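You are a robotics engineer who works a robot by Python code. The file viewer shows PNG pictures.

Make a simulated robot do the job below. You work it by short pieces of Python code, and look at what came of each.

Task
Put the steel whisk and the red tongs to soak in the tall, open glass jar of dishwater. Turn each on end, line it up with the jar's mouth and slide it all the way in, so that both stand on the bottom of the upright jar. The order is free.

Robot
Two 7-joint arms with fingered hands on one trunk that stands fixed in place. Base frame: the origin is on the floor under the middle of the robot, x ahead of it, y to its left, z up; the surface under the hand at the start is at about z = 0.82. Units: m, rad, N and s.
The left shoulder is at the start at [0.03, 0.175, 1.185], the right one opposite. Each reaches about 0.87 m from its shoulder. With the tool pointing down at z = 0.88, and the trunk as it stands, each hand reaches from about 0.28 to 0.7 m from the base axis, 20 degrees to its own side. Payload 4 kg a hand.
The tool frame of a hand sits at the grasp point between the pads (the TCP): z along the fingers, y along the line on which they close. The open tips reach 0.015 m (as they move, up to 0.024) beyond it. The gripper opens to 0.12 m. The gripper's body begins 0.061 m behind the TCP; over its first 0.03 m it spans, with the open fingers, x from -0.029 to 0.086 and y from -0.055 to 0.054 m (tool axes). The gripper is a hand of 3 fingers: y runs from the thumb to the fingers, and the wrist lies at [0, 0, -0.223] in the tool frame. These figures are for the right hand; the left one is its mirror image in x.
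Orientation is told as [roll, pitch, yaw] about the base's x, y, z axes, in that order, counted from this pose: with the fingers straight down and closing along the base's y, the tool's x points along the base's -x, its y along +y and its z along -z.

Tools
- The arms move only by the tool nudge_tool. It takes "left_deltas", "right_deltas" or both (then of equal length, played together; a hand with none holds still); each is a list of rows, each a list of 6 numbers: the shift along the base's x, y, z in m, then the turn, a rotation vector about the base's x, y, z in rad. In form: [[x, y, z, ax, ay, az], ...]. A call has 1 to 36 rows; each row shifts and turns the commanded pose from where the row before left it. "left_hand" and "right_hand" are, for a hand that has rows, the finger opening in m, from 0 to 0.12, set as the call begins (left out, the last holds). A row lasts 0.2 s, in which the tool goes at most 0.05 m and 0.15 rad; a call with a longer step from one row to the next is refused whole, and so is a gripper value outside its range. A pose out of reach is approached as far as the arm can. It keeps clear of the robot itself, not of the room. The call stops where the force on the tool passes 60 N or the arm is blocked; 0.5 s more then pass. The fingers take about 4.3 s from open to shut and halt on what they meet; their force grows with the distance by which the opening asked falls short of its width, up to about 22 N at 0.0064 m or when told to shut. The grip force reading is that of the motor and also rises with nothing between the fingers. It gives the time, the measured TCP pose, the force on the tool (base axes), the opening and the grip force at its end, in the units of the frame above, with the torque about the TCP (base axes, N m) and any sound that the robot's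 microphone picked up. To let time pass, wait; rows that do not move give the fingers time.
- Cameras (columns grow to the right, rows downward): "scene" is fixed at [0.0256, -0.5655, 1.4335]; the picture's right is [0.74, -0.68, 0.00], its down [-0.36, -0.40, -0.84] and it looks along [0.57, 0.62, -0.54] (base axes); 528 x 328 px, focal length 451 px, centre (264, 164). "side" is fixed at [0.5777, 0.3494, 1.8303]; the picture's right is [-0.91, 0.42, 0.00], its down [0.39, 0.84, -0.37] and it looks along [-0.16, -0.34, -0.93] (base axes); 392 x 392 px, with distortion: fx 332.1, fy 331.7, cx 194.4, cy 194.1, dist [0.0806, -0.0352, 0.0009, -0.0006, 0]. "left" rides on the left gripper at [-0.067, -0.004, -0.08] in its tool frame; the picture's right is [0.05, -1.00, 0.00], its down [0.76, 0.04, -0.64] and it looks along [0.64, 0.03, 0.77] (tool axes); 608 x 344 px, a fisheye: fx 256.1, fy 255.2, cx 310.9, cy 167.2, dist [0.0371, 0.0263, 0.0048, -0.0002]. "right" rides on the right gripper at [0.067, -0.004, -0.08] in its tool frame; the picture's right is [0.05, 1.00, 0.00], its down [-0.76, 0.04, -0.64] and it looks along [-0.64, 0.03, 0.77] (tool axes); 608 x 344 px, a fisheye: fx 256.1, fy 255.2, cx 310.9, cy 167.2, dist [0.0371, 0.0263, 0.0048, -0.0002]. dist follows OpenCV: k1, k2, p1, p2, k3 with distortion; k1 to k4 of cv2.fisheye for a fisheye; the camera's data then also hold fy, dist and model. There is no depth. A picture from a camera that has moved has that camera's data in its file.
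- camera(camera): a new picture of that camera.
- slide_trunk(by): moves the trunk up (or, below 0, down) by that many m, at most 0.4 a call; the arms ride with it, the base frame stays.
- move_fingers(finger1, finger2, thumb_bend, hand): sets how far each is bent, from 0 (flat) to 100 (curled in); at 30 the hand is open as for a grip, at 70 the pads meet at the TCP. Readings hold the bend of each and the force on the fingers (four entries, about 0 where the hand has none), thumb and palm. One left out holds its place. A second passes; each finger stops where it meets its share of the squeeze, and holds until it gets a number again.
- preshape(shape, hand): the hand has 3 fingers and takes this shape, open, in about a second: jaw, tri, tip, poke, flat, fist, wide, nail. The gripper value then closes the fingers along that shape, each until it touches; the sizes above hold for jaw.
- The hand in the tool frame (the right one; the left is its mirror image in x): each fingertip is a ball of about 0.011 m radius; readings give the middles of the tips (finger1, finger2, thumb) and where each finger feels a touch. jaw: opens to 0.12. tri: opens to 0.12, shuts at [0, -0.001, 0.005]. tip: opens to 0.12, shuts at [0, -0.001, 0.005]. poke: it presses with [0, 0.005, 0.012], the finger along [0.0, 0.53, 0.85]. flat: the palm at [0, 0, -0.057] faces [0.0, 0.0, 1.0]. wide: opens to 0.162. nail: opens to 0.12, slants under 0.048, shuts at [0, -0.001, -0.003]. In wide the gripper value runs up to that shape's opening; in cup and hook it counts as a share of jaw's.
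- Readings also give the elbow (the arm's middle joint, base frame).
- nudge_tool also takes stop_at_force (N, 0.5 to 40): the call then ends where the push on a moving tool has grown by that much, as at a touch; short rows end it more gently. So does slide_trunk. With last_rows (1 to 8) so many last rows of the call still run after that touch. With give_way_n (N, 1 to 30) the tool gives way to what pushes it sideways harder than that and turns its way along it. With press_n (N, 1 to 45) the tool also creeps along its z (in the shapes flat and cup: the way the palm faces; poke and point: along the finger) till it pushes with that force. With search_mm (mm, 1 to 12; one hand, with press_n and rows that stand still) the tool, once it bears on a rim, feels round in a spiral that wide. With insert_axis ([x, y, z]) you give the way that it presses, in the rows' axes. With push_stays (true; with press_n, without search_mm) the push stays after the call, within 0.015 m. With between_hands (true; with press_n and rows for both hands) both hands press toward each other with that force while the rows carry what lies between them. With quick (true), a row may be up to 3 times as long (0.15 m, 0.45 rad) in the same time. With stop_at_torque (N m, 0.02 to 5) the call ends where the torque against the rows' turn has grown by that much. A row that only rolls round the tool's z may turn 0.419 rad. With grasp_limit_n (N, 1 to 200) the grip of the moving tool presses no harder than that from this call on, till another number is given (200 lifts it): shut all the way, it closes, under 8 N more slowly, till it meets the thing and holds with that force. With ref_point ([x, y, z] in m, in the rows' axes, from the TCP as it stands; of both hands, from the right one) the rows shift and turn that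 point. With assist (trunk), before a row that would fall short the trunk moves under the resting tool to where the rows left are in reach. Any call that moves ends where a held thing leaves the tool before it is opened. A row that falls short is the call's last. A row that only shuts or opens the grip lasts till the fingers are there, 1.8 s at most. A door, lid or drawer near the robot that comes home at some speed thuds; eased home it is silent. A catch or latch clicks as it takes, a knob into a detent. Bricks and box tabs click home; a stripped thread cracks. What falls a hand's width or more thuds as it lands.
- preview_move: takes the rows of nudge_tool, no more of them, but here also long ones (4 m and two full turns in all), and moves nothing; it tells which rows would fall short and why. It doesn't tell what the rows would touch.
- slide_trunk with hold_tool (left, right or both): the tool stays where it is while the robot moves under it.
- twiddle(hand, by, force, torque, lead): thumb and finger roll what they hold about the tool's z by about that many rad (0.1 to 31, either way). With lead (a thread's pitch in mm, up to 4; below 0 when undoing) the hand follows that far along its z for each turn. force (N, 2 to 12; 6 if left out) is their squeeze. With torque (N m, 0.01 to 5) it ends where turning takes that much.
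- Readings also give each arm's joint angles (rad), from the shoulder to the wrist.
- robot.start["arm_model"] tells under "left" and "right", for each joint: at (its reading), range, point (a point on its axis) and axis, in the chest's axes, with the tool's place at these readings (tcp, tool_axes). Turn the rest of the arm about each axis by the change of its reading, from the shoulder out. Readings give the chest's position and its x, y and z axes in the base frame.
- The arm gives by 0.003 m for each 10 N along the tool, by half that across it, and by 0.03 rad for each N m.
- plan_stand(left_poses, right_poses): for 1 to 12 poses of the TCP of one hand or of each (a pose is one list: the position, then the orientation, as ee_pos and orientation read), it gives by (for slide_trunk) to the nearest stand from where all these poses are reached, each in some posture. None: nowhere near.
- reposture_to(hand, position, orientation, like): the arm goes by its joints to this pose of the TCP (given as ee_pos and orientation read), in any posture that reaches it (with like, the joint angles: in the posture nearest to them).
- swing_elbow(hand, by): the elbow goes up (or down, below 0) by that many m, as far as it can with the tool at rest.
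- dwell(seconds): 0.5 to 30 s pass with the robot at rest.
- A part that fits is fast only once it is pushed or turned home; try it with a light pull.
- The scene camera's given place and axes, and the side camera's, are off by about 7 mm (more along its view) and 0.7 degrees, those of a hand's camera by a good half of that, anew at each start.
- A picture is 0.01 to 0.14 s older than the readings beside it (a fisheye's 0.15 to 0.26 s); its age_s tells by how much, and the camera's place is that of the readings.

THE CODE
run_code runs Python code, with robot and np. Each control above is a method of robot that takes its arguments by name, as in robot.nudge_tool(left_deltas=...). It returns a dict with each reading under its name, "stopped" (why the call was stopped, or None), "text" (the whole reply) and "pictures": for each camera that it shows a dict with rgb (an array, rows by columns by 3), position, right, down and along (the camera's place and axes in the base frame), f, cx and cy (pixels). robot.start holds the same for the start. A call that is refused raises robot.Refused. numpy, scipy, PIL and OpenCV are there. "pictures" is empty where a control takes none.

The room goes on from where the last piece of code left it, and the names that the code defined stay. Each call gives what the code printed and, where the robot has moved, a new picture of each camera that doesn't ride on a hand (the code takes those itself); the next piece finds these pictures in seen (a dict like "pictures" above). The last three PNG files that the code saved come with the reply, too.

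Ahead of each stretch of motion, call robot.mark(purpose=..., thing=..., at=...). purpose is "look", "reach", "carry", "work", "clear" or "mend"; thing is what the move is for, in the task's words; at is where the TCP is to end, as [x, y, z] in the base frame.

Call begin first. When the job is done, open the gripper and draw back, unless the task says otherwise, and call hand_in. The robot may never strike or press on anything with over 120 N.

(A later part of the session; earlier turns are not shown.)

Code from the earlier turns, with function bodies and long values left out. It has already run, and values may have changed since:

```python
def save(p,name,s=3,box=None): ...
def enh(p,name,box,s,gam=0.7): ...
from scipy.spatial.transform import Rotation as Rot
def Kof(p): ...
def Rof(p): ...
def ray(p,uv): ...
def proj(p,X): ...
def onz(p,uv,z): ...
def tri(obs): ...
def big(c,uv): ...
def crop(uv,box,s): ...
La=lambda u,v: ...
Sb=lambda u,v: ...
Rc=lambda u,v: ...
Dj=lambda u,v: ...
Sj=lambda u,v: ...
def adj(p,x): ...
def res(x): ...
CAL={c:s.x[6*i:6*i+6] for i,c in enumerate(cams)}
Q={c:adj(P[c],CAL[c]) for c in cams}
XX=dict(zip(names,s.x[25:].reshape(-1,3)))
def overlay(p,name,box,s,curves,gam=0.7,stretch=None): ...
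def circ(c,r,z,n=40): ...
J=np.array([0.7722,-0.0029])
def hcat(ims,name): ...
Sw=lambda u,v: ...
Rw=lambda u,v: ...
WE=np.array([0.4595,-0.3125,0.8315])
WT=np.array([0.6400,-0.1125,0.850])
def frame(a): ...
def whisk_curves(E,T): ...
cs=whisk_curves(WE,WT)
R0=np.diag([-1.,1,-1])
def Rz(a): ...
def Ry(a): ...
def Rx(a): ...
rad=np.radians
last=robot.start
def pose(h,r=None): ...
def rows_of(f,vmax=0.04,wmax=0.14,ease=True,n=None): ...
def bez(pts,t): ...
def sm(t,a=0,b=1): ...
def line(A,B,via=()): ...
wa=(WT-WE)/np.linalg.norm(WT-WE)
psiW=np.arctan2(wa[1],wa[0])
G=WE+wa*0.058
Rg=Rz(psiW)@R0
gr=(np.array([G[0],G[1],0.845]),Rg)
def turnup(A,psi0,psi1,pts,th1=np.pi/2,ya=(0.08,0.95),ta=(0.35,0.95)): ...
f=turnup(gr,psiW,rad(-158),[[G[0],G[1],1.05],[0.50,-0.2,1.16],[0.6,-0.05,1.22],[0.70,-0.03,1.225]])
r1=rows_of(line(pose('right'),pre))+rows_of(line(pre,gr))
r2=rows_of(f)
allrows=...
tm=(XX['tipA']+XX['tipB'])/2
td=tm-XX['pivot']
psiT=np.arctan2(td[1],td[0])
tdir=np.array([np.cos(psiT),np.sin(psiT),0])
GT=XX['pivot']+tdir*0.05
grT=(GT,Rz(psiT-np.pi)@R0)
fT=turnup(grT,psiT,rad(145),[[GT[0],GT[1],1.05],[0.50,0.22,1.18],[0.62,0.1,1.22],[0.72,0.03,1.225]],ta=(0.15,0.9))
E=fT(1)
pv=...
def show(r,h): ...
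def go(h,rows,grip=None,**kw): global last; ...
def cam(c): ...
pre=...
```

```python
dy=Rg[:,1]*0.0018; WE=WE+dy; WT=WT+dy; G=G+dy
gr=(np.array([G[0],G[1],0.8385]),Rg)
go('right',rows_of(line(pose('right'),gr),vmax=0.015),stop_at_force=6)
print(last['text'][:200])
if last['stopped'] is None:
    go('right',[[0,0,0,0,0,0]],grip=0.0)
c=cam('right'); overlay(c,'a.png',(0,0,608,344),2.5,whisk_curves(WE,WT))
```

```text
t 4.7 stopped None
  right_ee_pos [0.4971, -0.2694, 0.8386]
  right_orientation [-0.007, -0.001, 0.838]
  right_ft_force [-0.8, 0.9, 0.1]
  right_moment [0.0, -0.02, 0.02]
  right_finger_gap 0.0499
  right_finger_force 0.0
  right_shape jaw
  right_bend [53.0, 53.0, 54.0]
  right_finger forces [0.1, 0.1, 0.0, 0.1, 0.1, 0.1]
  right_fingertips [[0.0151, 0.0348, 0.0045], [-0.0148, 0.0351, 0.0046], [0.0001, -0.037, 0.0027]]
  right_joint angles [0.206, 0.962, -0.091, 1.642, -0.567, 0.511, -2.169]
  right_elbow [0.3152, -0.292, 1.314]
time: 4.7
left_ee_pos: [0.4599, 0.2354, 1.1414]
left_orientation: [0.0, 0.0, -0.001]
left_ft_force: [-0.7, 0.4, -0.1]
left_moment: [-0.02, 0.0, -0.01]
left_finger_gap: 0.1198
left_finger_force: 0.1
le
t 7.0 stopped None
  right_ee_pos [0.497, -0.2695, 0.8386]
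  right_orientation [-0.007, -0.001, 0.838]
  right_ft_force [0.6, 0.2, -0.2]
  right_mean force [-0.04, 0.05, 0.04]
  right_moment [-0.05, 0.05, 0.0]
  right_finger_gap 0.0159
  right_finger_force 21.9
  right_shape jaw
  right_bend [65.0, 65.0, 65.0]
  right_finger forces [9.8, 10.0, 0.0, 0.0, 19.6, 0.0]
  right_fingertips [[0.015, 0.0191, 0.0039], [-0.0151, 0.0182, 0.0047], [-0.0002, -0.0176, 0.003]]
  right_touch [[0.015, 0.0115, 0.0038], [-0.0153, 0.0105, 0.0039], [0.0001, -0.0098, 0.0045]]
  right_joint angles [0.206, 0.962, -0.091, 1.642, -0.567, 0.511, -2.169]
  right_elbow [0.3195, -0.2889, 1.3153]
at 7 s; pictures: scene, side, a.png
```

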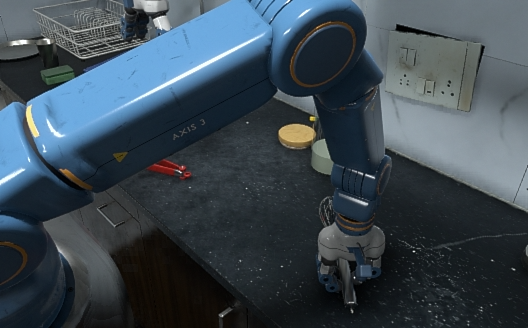

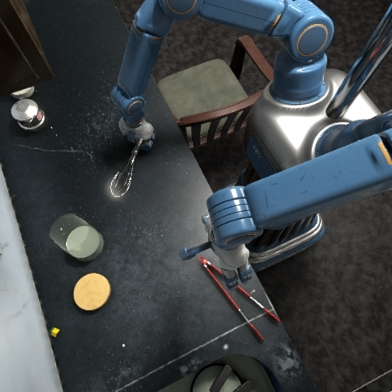

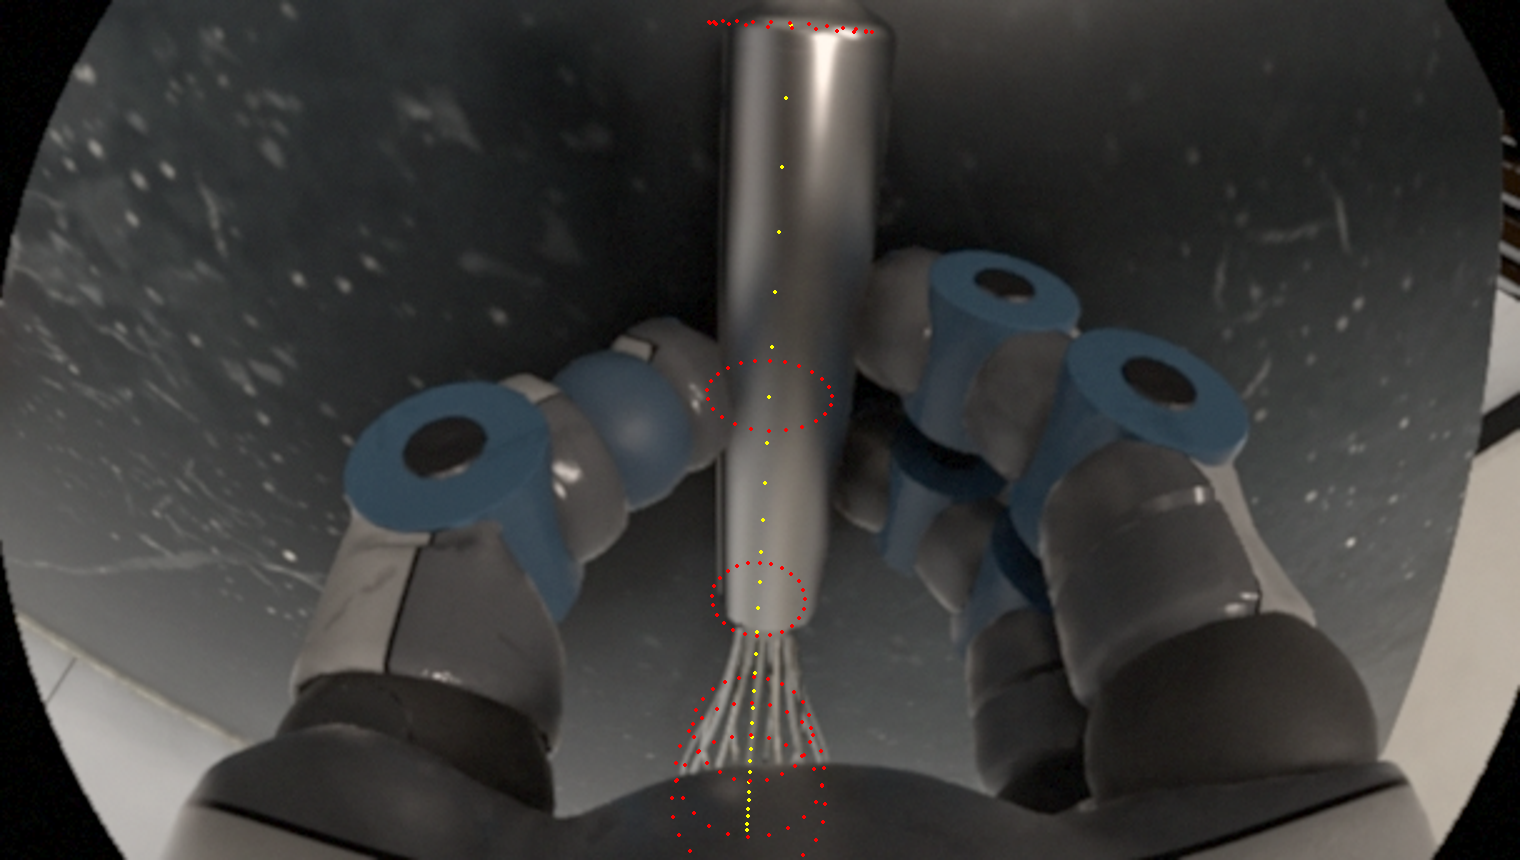

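```python
p0,R0g=pose('right')
wE=R0g.T@(WE-p0); wT=R0g.T@(WT-p0); wE[1]+=0.0015; wT[1]+=0.0015; print(wE,wT)
grip_pic=c
u=np.array([np.cos(rad(-35)),np.sin(rad(-35)),0]); J3=np.array([J[0],J[1],0])
def turnup(A,psi0,psi1,pts,th1=np.pi/2,ya=(0.08,0.95),ta=(0.35,0.95)):
    return lambda t:(bez([A[0],*pts],t),Rz(psi0+(psi1-psi0)*sm(t,*ya))@Ry(th1*sm(t,*ta))@Rz(-psi0)@A[1])
end=np.array([J[0]+0.004,J[1]-0.003,1.225])
f=turnup((p0,R0g),psiW,rad(-162),[[p0[0],p0[1],1.06],[0.49,-0.24,1.13],[0.55,-0.12,1.19],[0.62,-0.03,1.23],end],th1=rad(94),ya=(0.06,0.9),ta=(0.3,0.9))
for t in np.linspace(0,1,21):
    p,R=f(t); print(round(t,2),p,'tip',p+R@wT,'wrist',p+R@[0,0,-0.223],'cam',p+R@[0.086,0,-0.08])
rows=rows_of(f,wmax=0.135); print(len(rows)); print(robot.preview_move(right_deltas=rows)['text'])
print(np.array(rows))
```

```text
[0.0571 0.0025 0.007 ] [-0.2124  0.002  -0.0112]
0.0 [ 0.497  -0.2695  0.8386] tip [ 0.6375 -0.1103  0.85  ] wrist [ 0.4957 -0.2686  1.0616] cam [ 0.439  -0.3331  0.9185]
0.05 [ 0.4969 -0.2687  0.8903] tip [ 0.6375 -0.1095  0.9017] wrist [ 0.4956 -0.2678  1.1133] cam [ 0.4389 -0.3323  0.9702]
0.1 [ 0.497  -0.266   0.9355] tip [ 0.6413 -0.1103  0.9469] wrist [ 0.4957 -0.2651  1.1585] cam [ 0.4375 -0.3282  1.0154]
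0.15 [ 0.4976 -0.2612  0.975 ] tip [ 0.6558 -0.1196  0.9864] wrist [ 0.4964 -0.2602  1.198 ] cam [ 0.4326 -0.3176  1.0549]
0.2 [ 0.4992 -0.2542  1.0096] tip [ 0.6772 -0.1385  1.021 ] wrist [ 0.4981 -0.253   1.2326] cam [ 0.4262 -0.2999  1.0895]
0.25 [ 0.5019 -0.2448  1.04  ] tip [ 0.6999 -0.168   1.0514] wrist [ 0.5011 -0.2434  1.263 ] cam [ 0.4211 -0.2747  1.1199]
0.3 [ 0.506  -0.2332  1.0668] tip [ 0.7168 -0.2075  1.0782] wrist [ 0.5056 -0.2317  1.2898] cam [ 0.4204 -0.2422  1.1467]
0.35 [ 0.5117 -0.2194  1.0906] tip [ 0.7216 -0.2535  1.0951] wrist [ 0.5188 -0.2191  1.3135] cam [ 0.4296 -0.2047  1.1732]
0.4 [ 0.5191 -0.2038  1.1117] tip [ 0.7085 -0.2994  1.0972] wrist [ 0.5436 -0.2147  1.3331] cam [ 0.452  -0.1685  1.2014]
0.45 [ 0.5283 -0.1865  1.1305] tip [ 0.6752 -0.3342  1.0877] wrist [ 0.5687 -0.2258  1.3463] cam [ 0.4847 -0.141   1.2296]
0.5 [ 0.5393 -0.1679  1.1473] tip [ 0.6266 -0.3458  1.07  ] wrist [ 0.5802 -0.2501  1.3505] cam [ 0.5202 -0.1267  1.2556]
0.55 [ 0.5523 -0.1484  1.1623] tip [ 0.5764 -0.3266  1.0487] wrist [ 0.5695 -0.2761  1.3443] cam [ 0.5498 -0.1246  1.2773]
0.6 [ 0.5673 -0.1285  1.1757] tip [ 0.5409 -0.2793  1.0281] wrist [ 0.5383 -0.2888  1.3279] cam [ 0.5678 -0.1283  1.2931]
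0.65 [ 0.5844 -0.1085  1.1875] tip [ 0.5313 -0.2164  1.0121] wrist [ 0.4985 -0.2783  1.3037] cam [ 0.574  -0.1295  1.3026]
0.7 [ 0.6037 -0.0889  1.1978] tip [ 0.5488 -0.1533  1.0027] wrist [ 0.4651 -0.2453  1.2756] cam [ 0.5739 -0.1226  1.3063]
0.75 [ 0.6253 -0.0702  1.2066] tip [ 0.5855 -0.1016  1.    ] wrist [ 0.4482 -0.1993  1.2482] cam [ 0.5747 -0.1071  1.306 ]
0.8 [ 0.6494 -0.0529  1.2138] tip [ 0.6303 -0.0649  1.0024] wrist [ 0.4503 -0.1527  1.2256] cam [ 0.582  -0.0866  1.3039]
0.85 [ 0.6762 -0.0374  1.2194] tip [ 0.6738 -0.0408  1.0068] wrist [ 0.4675 -0.1156  1.2113] cam [ 0.5983 -0.0664  1.3024]
0.9 [ 0.706  -0.0241  1.2232] tip [ 0.71   -0.0253  1.0106] wrist [ 0.4949 -0.0944  1.2079] cam [ 0.6246 -0.051   1.3035]
0.95 [ 0.7392 -0.0135  1.2252] tip [ 0.7432 -0.0147  1.0125] wrist [ 0.5281 -0.0838  1.2098] cam [ 0.6578 -0.0404  1.3055]
1.0 [ 0.7762 -0.0059  1.225 ] tip [ 0.7802 -0.007   1.0124] wrist [ 0.5651 -0.0761  1.2097] cam [ 0.6948 -0.0328  1.3053]
37
Traceback (most recent call last):
  File "code12", line 12, in <module>
    rows=rows_of(f,wmax=0.135); print(len(rows)); print(robot.preview_move(right_deltas=rows)['text'])
                                                        ~~~~~~~~~~~~~~~~~~^^^^^^^^^^^^^^^^^^^
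Refused: the rows must be a list of 1 to 36 entries
at 7 s; pictures: none, as the robot has not moved
```

```python
from scipy.interpolate import PchipInterpolator
def turnup(A,psi0,psi1,keys,th1=np.pi/2,ya=(0.08,0.95),ta=(0.35,0.95)):
    sp=PchipInterpolator([0]+[k[0] for k in keys],np.array([A[0]]+[k[1] for k in keys]))
    return lambda t:(sp(t),Rz(psi0+(psi1-psi0)*sm(t,*ya))@Ry(th1*sm(t,*ta))@Rz(-psi0)@A[1])
end=np.array([J[0]+0.001,J[1]-0.002,1.225])
f=turnup((p0,R0g),psiW,rad(-162),[(0.08,[p0[0],p0[1],0.90]),(0.25,[0.485,-0.24,0.98]),(0.5,[0.48,-0.16,1.06]),(0.7,[0.565,-0.085,1.16]),(0.85,[0.66,-0.035,1.222]),(1,end)],th1=rad(94),ya=(0.06,0.9),ta=(0.3,0.9))
for t in np.linspace(0,1,21):
    p,R=f(t); print(round(t,2),p,'tip',p+R@wT,'wrist',p+R@[0,0,-0.223])
rows=rows_of(f,wmax=0.142); print(len(rows),np.linalg.norm(np.array(rows)[:,3:],axis=1).max()); pv=robot.preview_move(right_deltas=rows)['text']; print(pv)
```

```text
0.0 [ 0.497  -0.2695  0.8386] tip [ 0.6375 -0.1103  0.85  ] wrist [ 0.4957 -0.2686  1.0616]
0.05 [ 0.497  -0.2695  0.8796] tip [ 0.6375 -0.1103  0.891 ] wrist [ 0.4957 -0.2686  1.1026]
0.1 [ 0.4966 -0.2688  0.9116] tip [ 0.641  -0.1131  0.923 ] wrist [ 0.4953 -0.2679  1.1346]
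0.15 [ 0.4931 -0.2624  0.9375] tip [ 0.6513 -0.1207  0.9489] wrist [ 0.4919 -0.2613  1.1605]
0.2 [ 0.4883 -0.2517  0.9599] tip [ 0.6664 -0.136   0.9713] wrist [ 0.4873 -0.2505  1.1829]
0.25 [ 0.485 -0.24   0.98 ] tip [ 0.683  -0.1632  0.9914] wrist [ 0.4842 -0.2386  1.203 ]
0.3 [ 0.4834 -0.2274  0.9975] tip [ 0.6943 -0.2017  1.0089] wrist [ 0.4831 -0.2259  1.2205]
0.35 [ 0.4821 -0.2122  1.0126] tip [ 0.692  -0.2463  1.0171] wrist [ 0.4892 -0.2119  1.2355]
0.4 [ 0.481  -0.1953  1.0269] tip [ 0.6704 -0.2909  1.0125] wrist [ 0.5055 -0.2063  1.2483]
0.45 [ 0.4803 -0.1776  1.0422] tip [ 0.6271 -0.3254  0.9993] wrist [ 0.5206 -0.2169  1.2579]
0.5 [ 0.48 -0.16  1.06] tip [ 0.5673 -0.3379  0.9827] wrist [ 0.5209 -0.2422  1.2632]
0.55 [ 0.4885 -0.1418  1.0825] tip [ 0.5126 -0.32    0.9689] wrist [ 0.5056 -0.2696  1.2645]
0.6 [ 0.5097 -0.1226  1.1086] tip [ 0.4833 -0.2735  0.961 ] wrist [ 0.4807 -0.283   1.2608]
0.65 [ 0.5373 -0.1034  1.1354] tip [ 0.4842 -0.2113  0.96  ] wrist [ 0.4514 -0.2732  1.2516]
0.7 [ 0.565 -0.085  1.16 ] tip [ 0.5102 -0.1495  0.9649] wrist [ 0.4264 -0.2414  1.2378]
0.75 [ 0.5934 -0.067   1.1857] tip [ 0.5537 -0.0984  0.9791] wrist [ 0.4164 -0.1961  1.2272]
0.8 [ 0.6258 -0.0496  1.2101] tip [ 0.6067 -0.0616  0.9986] wrist [ 0.4267 -0.1494  1.2218]
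0.85 [ 0.66  -0.035  1.222] tip [ 0.6576 -0.0384  1.0094] wrist [ 0.4513 -0.1132  1.2139]
0.9 [ 0.6956 -0.0231  1.2236] tip [ 0.6996 -0.0243  1.011 ] wrist [ 0.4845 -0.0934  1.2083]
0.95 [ 0.7334 -0.0129  1.2246] tip [ 0.7374 -0.0141  1.012 ] wrist [ 0.5223 -0.0831  1.2093]
1.0 [ 0.7732 -0.0049  1.225 ] tip [ 0.7772 -0.006   1.0124] wrist [ 0.5621 -0.0751  1.2097]
35 0.140064755532825
every row is in reach
right fingertips at the last pose, as now bent (base frame): [[0.781, -0.022, 1.241], [0.783, -0.02, 1.212], [0.769, 0.013, 1.226]]
at 7 s; pictures: scene, side
```

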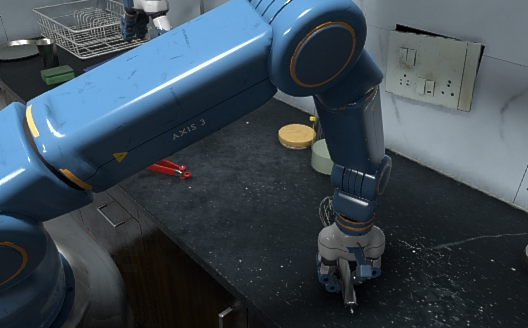

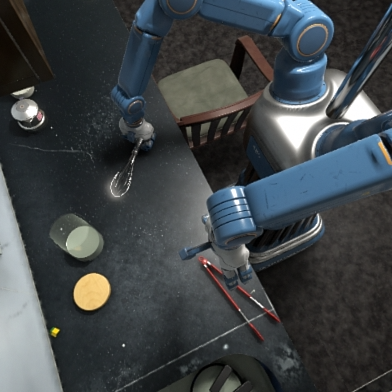

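```python
robot.mark(purpose='carry',thing='steel whisk',at=list(map(float,end)))
go('right',rows)
def wcur():
    p,R=pose('right'); return whisk_curves(p+R@wE,p+R@wT)
jar=[(circ(J,0.047,0.8675),'cyan'),(circ(J,0.050,0.985),'lime')]
def views(h,cs,b1=(270,0,400,190),b2=(0,150,150,300),s1=5.5,s2=7):
    global VS
    VS={k:cam(k) for k in ['scene','side',h]}
    hcat([overlay(VS['scene'],None,b1,s1,cs),overlay(VS['side'],None,b2,s2,cs)],'a.png')
    overlay(VS[h],'b.png',(0,0,608,344),2.5,cs)
views('right',wcur()+jar)
```

```text
t 9.8 stopped stopped in row 8 (right hand): the held thing left the tool; the commanded pose is now the measured one
  right_ee_pos [0.482, -0.2247, 1.0002]
  right_orientation [-0.005, -0.007, 0.058]
  right_ft_force [-0.4, -0.6, -0.3]
  right_moment [0.04, 0.01, 0.01]
  right_finger_gap 0.0041
  right_finger_force 0.0
  right_shape jaw
  right_bend [72.0, 72.0, 69.0]
  right_finger forces [0.0, 0.0, 0.0, 0.0, 0.1, 0.1]
  right_fingertips [[0.0143, 0.0136, 0.0052], [-0.0151, 0.0126, 0.0045], [0.0007, -0.0124, 0.0017]]
  right_joint angles [0.44, 0.653, 0.492, 1.801, -0.85, 0.927, -1.082]
  right_elbow [0.2451, -0.3361, 1.385]
at 10 s; pictures: scene, side, a.png, b.png
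```

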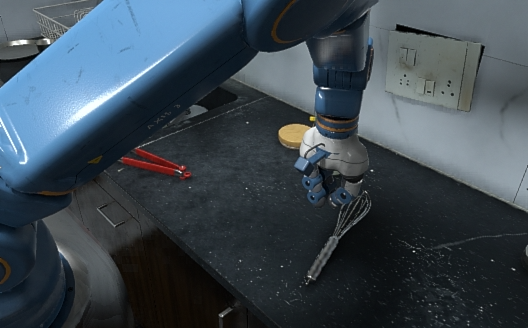

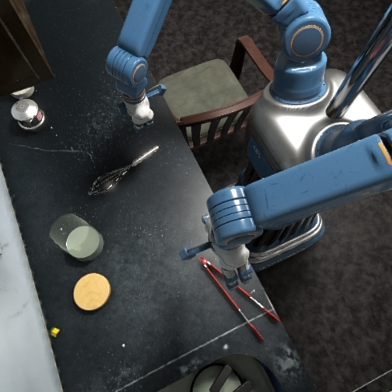

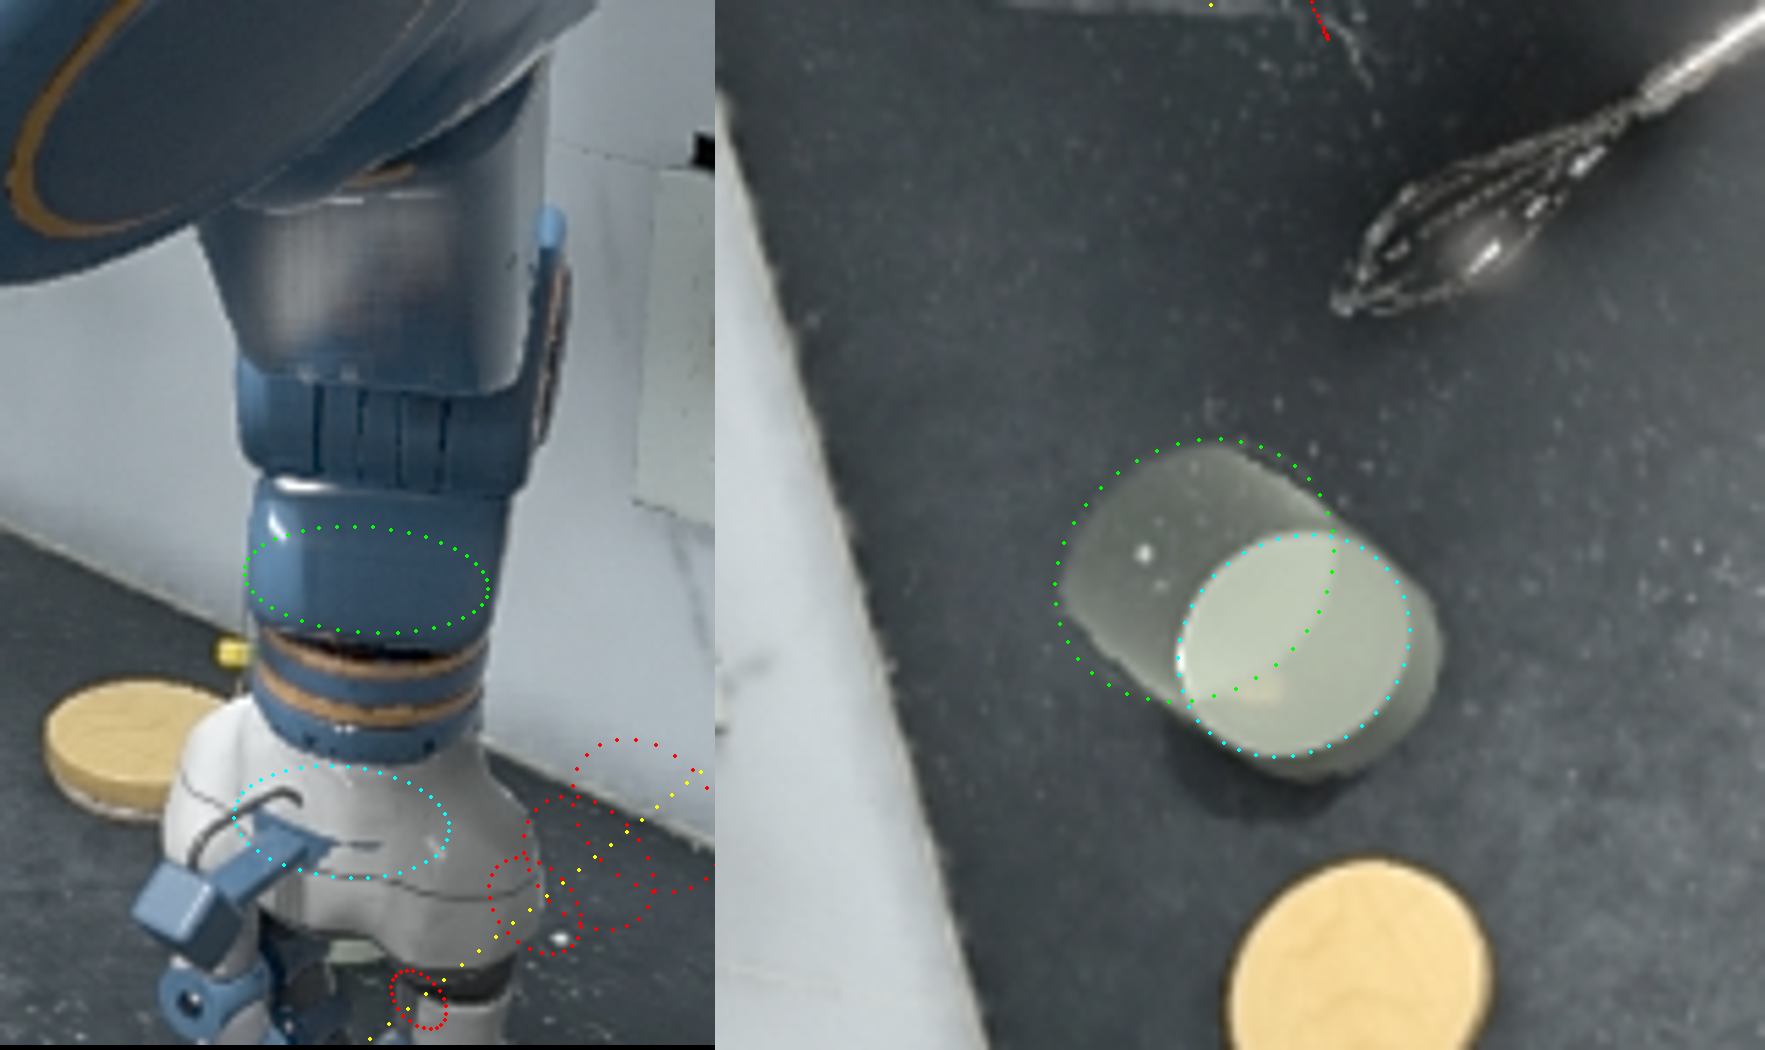

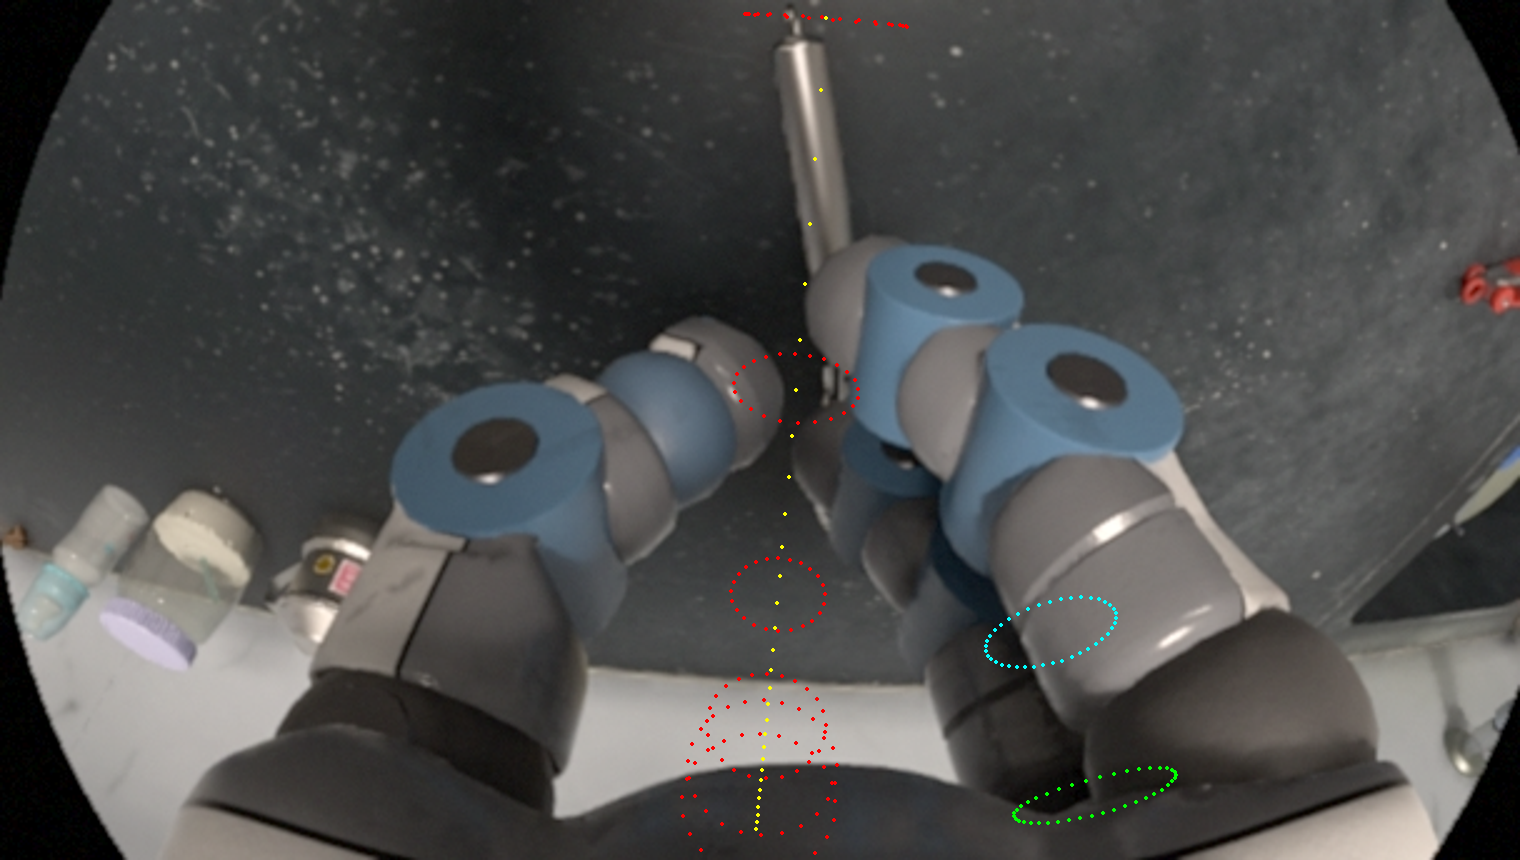

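```python
print([l for l in last['text'].split('\n') if not l.startswith(('left_','right_'))])
enh(VS['scene'],'a.png',(290,180,390,300),9,0.55)
enh(VS['side'],'b.png',(75,130,175,210),11,0.55)
for i in range(3):
    r=robot.camera(camera='side'); print(r.get('right_ft_force'),r.get('right_moment'),r.get('time'))
```

```text
['time: 9.8', "right joints allow a turn about the tool's z of: [5.585, -2.094]", 'trunk travel left (down, up): [-0.246, 0.294]', 'chest position: [-0.0005, 0.0007, 1.1848]', 'chest axes: [[1.0, 0.0, -0.0003], [0.0, 1.0, -0.0003], [0.0003, 0.0003, 1.0]]', 'stopped in row 8 (right hand): the held thing left the tool; the commanded pose is now the measured one']
None None None
None None None
None None None
at 10 s; pictures: a.png, b.png
```

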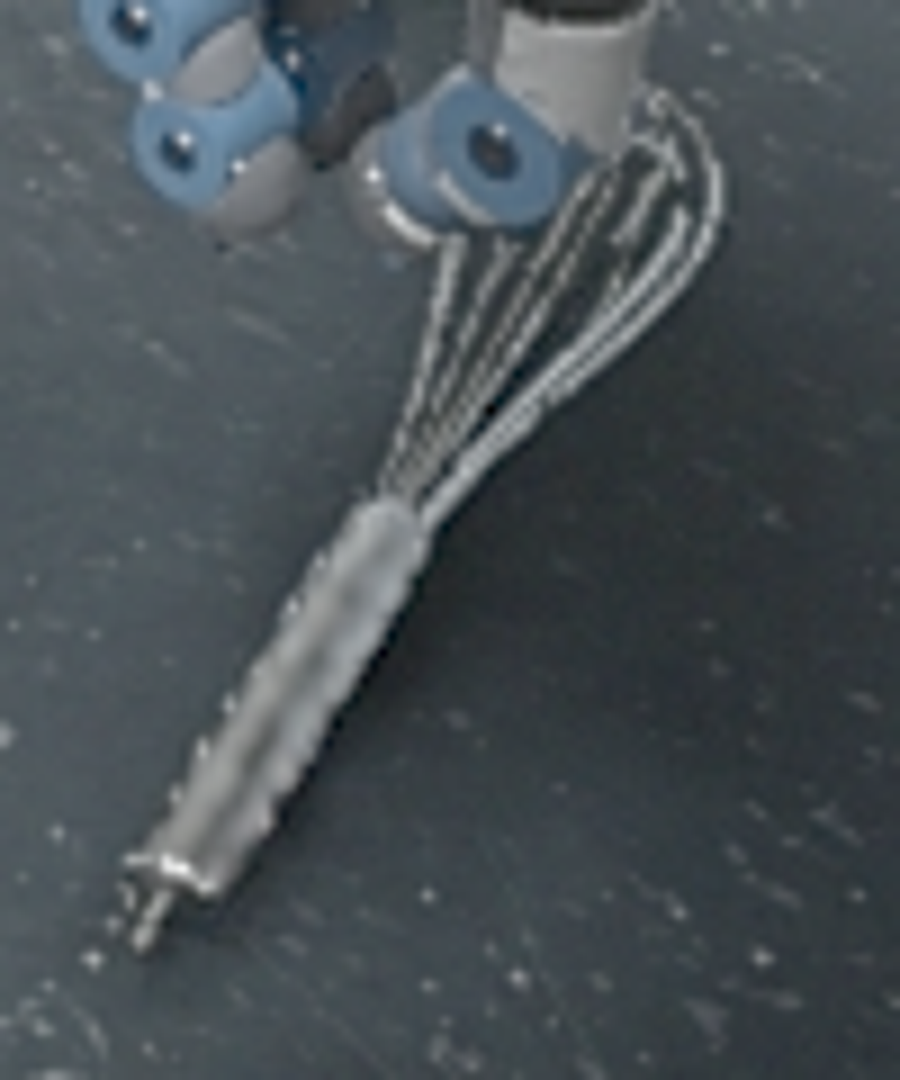

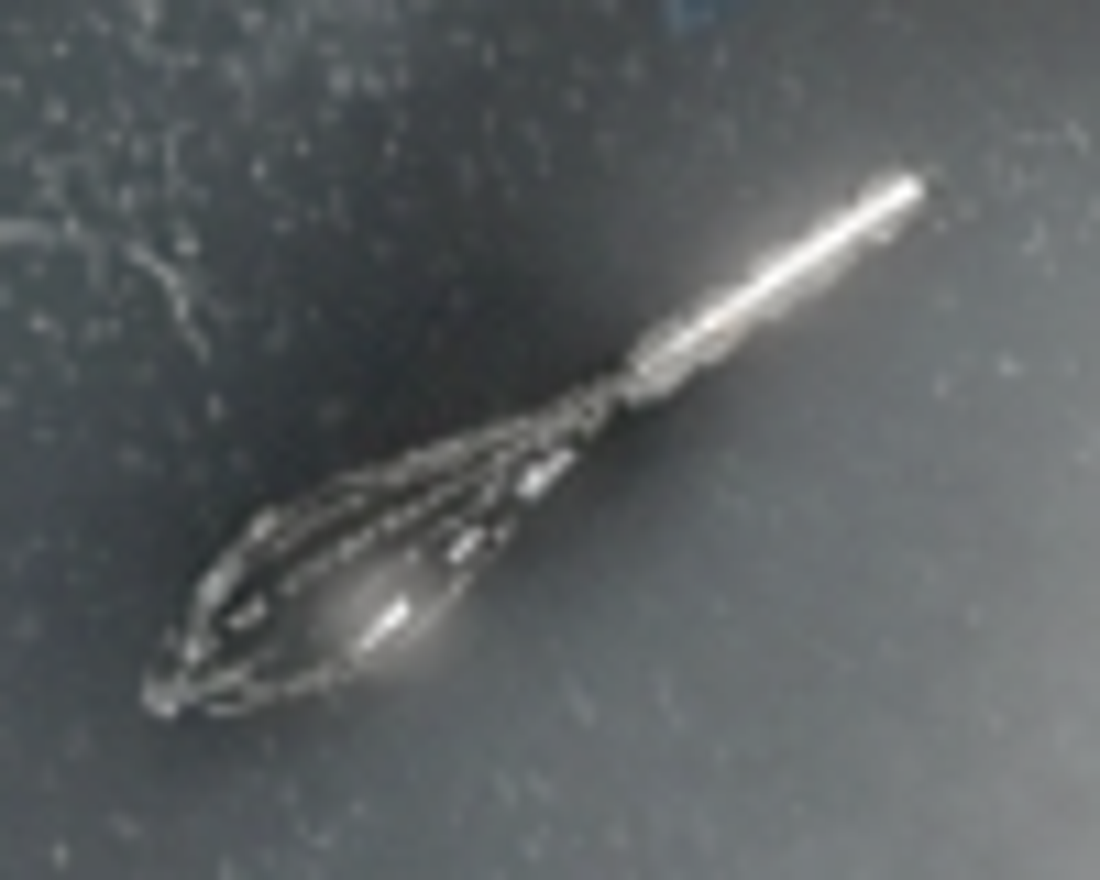

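```python
A=lambda u,v:crop((u,v),(290,180),9); B=lambda u,v:crop((u,v),(75,130),11)
print(tri([(VS['scene'],A(170,880)),(VS['side'],B(915,190)),(VS['right'],big('right',(799,42)))]))
print(tri([(VS['scene'],A(395,522)),(VS['side'],B(635,380))]))
print(tri([(VS['scene'],A(672,105)),(VS['side'],B(152,702))]))
WE=onz(VS['right'],big('right',(799,42)),0.8315); WT=onz(VS['side'],B(150,703),0.85); print(WE,WT,np.linalg.norm(WT-WE))
cs=whisk_curves(WE,WT)
hcat([overlay(VS['scene'],None,(290,180,390,300),7,cs,0.55),overlay(VS['side'],None,(75,130,175,210),8,cs,0.55),overlay(VS['right'],None,(290,0,370,170),5,cs,0.55)],'a.png')
```

```text
(array([ 0.4486, -0.2233,  0.837 ]), array([0.0018, 0.0005, 0.0013]))
(array([ 0.5515, -0.1935,  0.8455]), array([0.0015, 0.0015]))
(array([ 0.7113, -0.1487,  0.851 ]), array([0.001, 0.001]))
[ 0.4483 -0.2222  0.8315] [ 0.7128 -0.15    0.85  ] 0.27478056534102535
at 10 s; pictures: a.png
```

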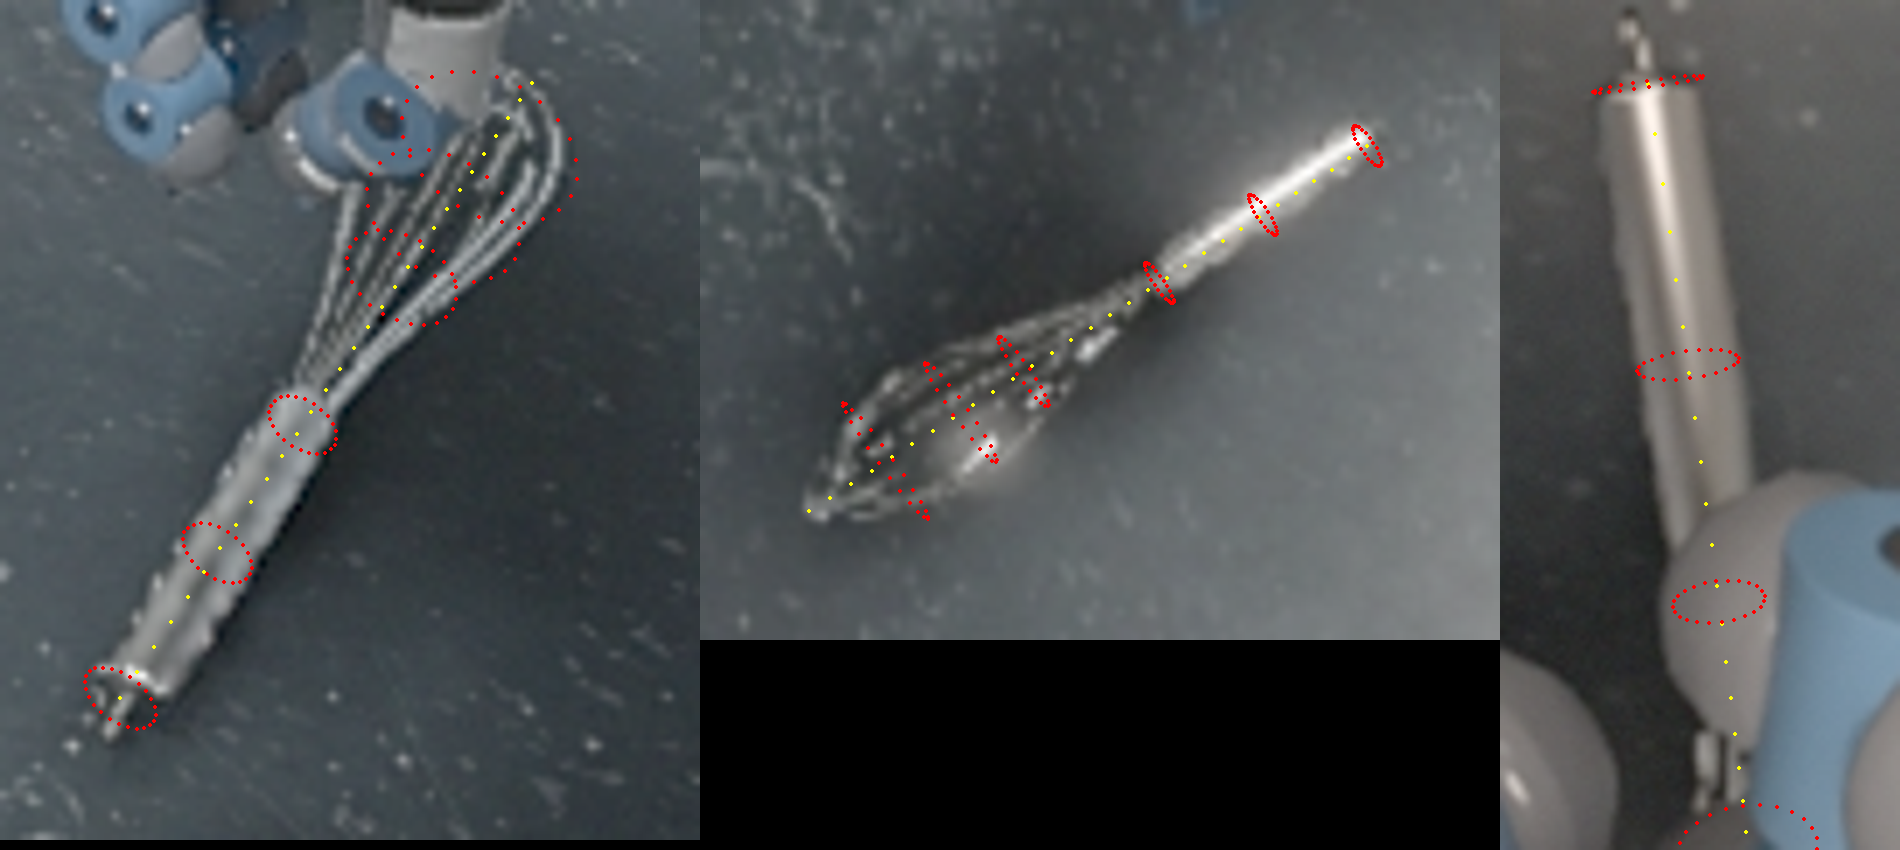

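```python
wa=(WT-WE)/np.linalg.norm(WT-WE); WT=WE+wa*0.272; psiW=np.arctan2(wa[1],wa[0]); print(np.degrees(psiW))
PROF=np.array([(0,0.004),(0.005,0.011),(0.015,0.018),(0.03,0.0245),(0.05,0.028),(0.07,0.0265),(0.1,0.02),(0.15,0.008)])
def whisk_curves(E,T):
    a,b,c=frame(T-E); L=np.linalg.norm(T-E); t=np.linspace(0,2*np.pi,24,endpoint=False)
    out=[(E+np.outer(np.linspace(0,L,30),a),'yellow')]
    for s_,r in [(0,0.01),(0.108,0.01),(L-0.1,0.02),(L-0.05,0.028),(L-0.015,0.018)]:
        out.append((E+a*s_+r*(np.outer(np.cos(t),b)+np.outer(np.sin(t),c)),'red'))
    return out
G=WE+wa*0.070; Rg=Rz(psiW)@Ry(rad(-3.5))@Rx(rad(2.5))@R0; print(G)
gr=(np.array([G[0],G[1],0.836]),Rg)
def pivot(A,wT,wa_t,psi,th1,rho1,ta,ra,shift,rr=0.022,lift=0.002):
    a0=A[1]@wa_t; th0=-np.arcsin(a0[2]); c0=A[0]+A[1]@(wT-wa_t*0.035)
    def f(t):
        th=th0+(th1-th0)*ta(t); rho=rho1*ra(t)
        R=Rz(psi)@Ry(th)@Rx(rho)@Ry(-th0)@Rz(-psi)@A[1]
        h=lambda th:np.max(PROF[:,1]*np.cos(th)+(0.035-PROF[:,0])*np.sin(th))
        c=c0+Rz(psi)@np.array([0,-rr*rho,0])+np.array(shift)*sm(t); c[2]=c0[2]+h(th)-h(th0)+lift*t
        return c-R@(wT-wa_t*0.035),R
    return f
wT_=Rg.T@(WT-gr[0]); wa_t=Rg.T@wa
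fp=pivot(gr,wT_,wa_t,psiW,rad(72),rad(135),lambda t:t,lambda t:t,[-0.04,0.03,0])
for t in np.linspace(0,1,11):
    p,R=fp(t); w=p+R@[0,0,-0.223]; print(round(t,2),p,'tip',p+R@wT_,'wrist',w,round(np.linalg.norm(w-[0.03,-0.175,1.185]),3))
print(robot.preview_move(right_deltas=rows_of(line(pose('right'),gr),n=2)+rows_of(fp))['text'])
```

```text
15.280694213786253
[ 0.5157 -0.2038  0.8362]
0.0 [ 0.5157 -0.2038  0.836 ] tip [ 0.7101 -0.1507  0.8498] wrist [ 0.5051 -0.2168  1.0584] 0.493
0.1 [ 0.5159 -0.208   0.8563] tip [ 0.7104 -0.1549  0.8434] wrist [ 0.5469 -0.2632  1.0701] 0.537
0.2 [ 0.517  -0.2099  0.8765] tip [ 0.7081 -0.1578  0.837 ] wrist [ 0.5839 -0.3054  1.0665] 0.581
0.3 [ 0.5194 -0.21    0.8978] tip [ 0.7038 -0.1597  0.8326] wrist [ 0.6117 -0.3424  1.0517] 0.62
0.4 [ 0.5235 -0.2086  0.9187] tip [ 0.698  -0.1611  0.8287] wrist [ 0.6267 -0.3732  1.0282] 0.648
0.5 [ 0.5297 -0.2062  0.9391] tip [ 0.6912 -0.1623  0.826 ] wrist [ 0.6273 -0.3968  1.0015] 0.663
0.6 [ 0.5383 -0.2032  0.9589] tip [ 0.6839 -0.1636  0.8246] wrist [ 0.6138 -0.4122  0.9768] 0.664
0.7 [ 0.5494 -0.1999  0.9763] tip [ 0.6767 -0.1654  0.8233] wrist [ 0.5888 -0.4186  0.9575] 0.651
0.8 [ 0.5634 -0.1969  0.9914] tip [ 0.67   -0.168   0.8223] wrist [ 0.5561 -0.4154  0.9475] 0.625
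0.9 [ 0.5803 -0.1946  1.0043] tip [ 0.6644 -0.1718  0.822 ] wrist [ 0.5211 -0.4024  0.9492] 0.59
1.0 [ 0.6004 -0.1933  1.0139] tip [ 0.6605 -0.1771  0.8217] wrist [ 0.4897 -0.3798  0.9618] 0.551
right hand would fall short: row 11, 12, 13, 14, 15, 16, 17, 18, 19, 20 (row 11: joint 6 at its end (1 is at the shoulder); short by 0.007 m and 0.087 rad; another posture of the arm reaches the last pose; with assist the robot looks for a place from which the rows are in reach)
right fingertips at the last pose, as now bent (base frame): [[0.607, -0.194, 1.032], [0.616, -0.192, 1.004], [0.594, -0.186, 1.013]]
at 10 s; pictures: scene, side
```

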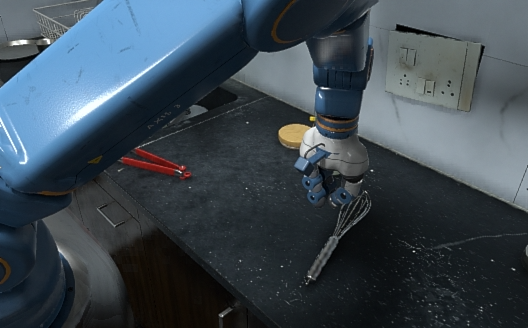

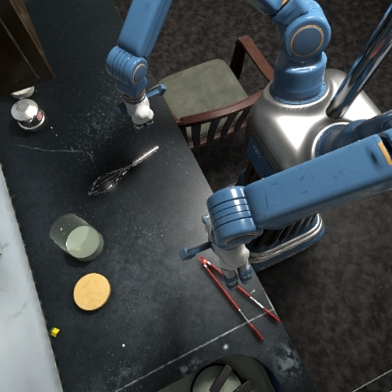

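```python
def pivot(A,wT,wa_t,psi1,th1,rho1,pa,ta,ra,lift=0.002,shift=(0,0,0)):
    a0=A[1]@wa_t; th0=-np.arcsin(a0[2]); psi0=np.arctan2(a0[1],a0[0])
    def Rf(t): return Rz(psi0+(psi1-psi0)*pa(t))@Ry(th0+(th1-th0)*ta(t))@Rx(rho1*ra(t))@Ry(-th0)@Rz(-psi0)@A[1]
    ss=np.linspace(0,0.15,301); rr=PchipInterpolator(PROF[:,0],PROF[:,1])(ss)
    def contact(R):
        a=R@wa_t; d=np.array([0,0,-1.])+a*a[2]; d/=np.linalg.norm(d)
        pts=R@wT-np.outer(ss,a)+np.outer(rr,d); return R.T@pts[np.argmin(pts[:,2])]
    ts=np.linspace(0,1,201); ps=[A[0]]
    for t0,t1 in zip(ts,ts[1:]):
        k=contact(Rf((t0+t1)/2)); ps.append(ps[-1]+Rf(t0)@k-Rf(t1)@k)
    sp=PchipInterpolator(ts,np.array(ps))
    return lambda t:(sp(t)+np.array([0,0,lift])*t+np.array(shift)*sm(t),Rf(t))
fp=pivot(gr,wT_,wa_t,rad(-65),rad(70),rad(85),lambda t:1-(1-t)**2,lambda t:0.4*t+0.6*t*t,lambda t:t)
for t in np.linspace(0,1,11):
    p,R=fp(t); w=p+R@[0,0,-0.223]; print(round(t,2),p,'tip',p+R@wT_,'wrist',w,round(np.linalg.norm(w-[0.03,-0.175,1.185]),3))
rr_=rows_of(fp); print(len(rr_))
E=fp(1); Rj=Rz(rad(-162))@Ry(rad(90))@R0
print(robot.preview_move(right_deltas=rows_of(line(pose('right'),gr),n=2)+rr_+rows_of(line(E,(np.array([J[0],J[1],1.215]),Rj),via=[[E[0][0],E[0][1],1.24]]),n=6)+[[0,0,-0.19,0,0,0],[0.033,-0.022,0,0.07,0.1,0]])['text'])
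```

```text
0.0 [ 0.5157 -0.2038  0.836 ] tip [ 0.7101 -0.1507  0.8498] wrist [ 0.5051 -0.2168  1.0584] 0.493
0.1 [ 0.5123 -0.1685  0.8451] tip [ 0.7143 -0.1685  0.8469] wrist [ 0.5119 -0.2111  1.064 ] 0.498
0.2 [ 0.5185 -0.137   0.8566] tip [ 0.7144 -0.1845  0.8434] wrist [ 0.5159 -0.213   1.0663] 0.502
0.3 [ 0.5317 -0.1121  0.8706] tip [ 0.7115 -0.1986  0.8392] wrist [ 0.5153 -0.2204  1.0649] 0.502
0.4 [ 0.5496 -0.0945  0.8872] tip [ 0.7072 -0.2096  0.835 ] wrist [ 0.5101 -0.2299  1.06  ] 0.499
0.5 [ 0.5703 -0.0848  0.9066] tip [ 0.7028 -0.2173  0.8311] wrist [ 0.5016 -0.2391  1.0523] 0.494
0.6 [ 0.5915 -0.084   0.928 ] tip [ 0.6989 -0.2226  0.8277] wrist [ 0.4911 -0.247   1.0424] 0.488
0.7 [ 0.6122 -0.0918  0.9511] tip [ 0.6963 -0.2257  0.8253] wrist [ 0.481  -0.2529  1.0321] 0.483
0.8 [ 0.6309 -0.1087  0.9739] tip [ 0.6945 -0.2276  0.8235] wrist [ 0.4723 -0.2577  1.0225] 0.478
0.9 [ 0.6476 -0.134   0.9946] tip [ 0.6933 -0.2288  0.8222] wrist [ 0.4667 -0.2626  1.0156] 0.477
1.0 [ 0.6638 -0.1667  1.0115] tip [ 0.6928 -0.2294  0.8216] wrist [ 0.466  -0.2695  1.0135] 0.478
21
every row is in reach
right fingertips at the last pose, as now bent (base frame): [[0.816, -0.033, 1.039], [0.813, -0.031, 1.009], [0.805, -0.015, 1.026]]
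at 10 s; pictures: scene, side
```

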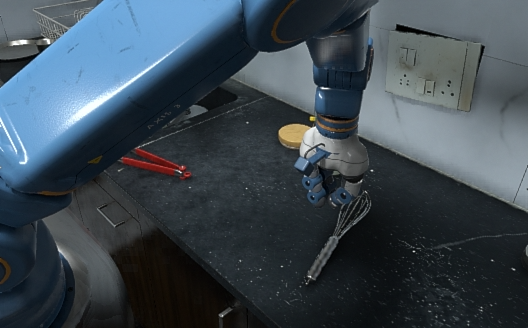

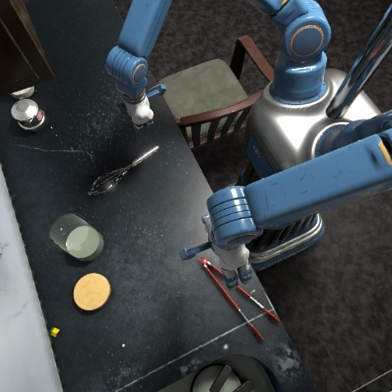

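```python
robot.mark(purpose='mend',thing='steel whisk',at=list(map(float,gr[0])))
pre=(np.array([G[0],G[1],0.875]),Rg)
go('right',rows_of(line(pose('right'),pre,via=[[G[0],G[1],0.94]]),vmax=0.025),grip=0.05)
c=cam('right'); overlay(c,'a.png',(0,0,608,344),2.5,whisk_curves(WE,WT))
```

```text
t 12.2 stopped None
  right_ee_pos [0.5169, -0.2043, 0.8748]
  right_orientation [0.045, -0.066, 0.269]
  right_ft_force [0.3, 0.6, 0.4]
  right_moment [0.0, 0.01, 0.0]
  right_finger_gap 0.0498
  right_finger_force 0.1
  right_shape jaw
  right_bend [54.0, 53.0, 53.0]
  right_finger forces [0.1, 0.0, 0.0, 0.1, 0.1, 0.0]
  right_fingertips [[0.0153, 0.034, 0.0052], [-0.0151, 0.036, 0.0047], [-0.0001, -0.0361, 0.0024]]
  right_joint angles [0.433, 0.967, 0.403, 1.663, -1.026, 0.719, -1.208]
  right_elbow [0.3011, -0.334, 1.3001]
at 12 s; pictures: scene, side, a.png
```

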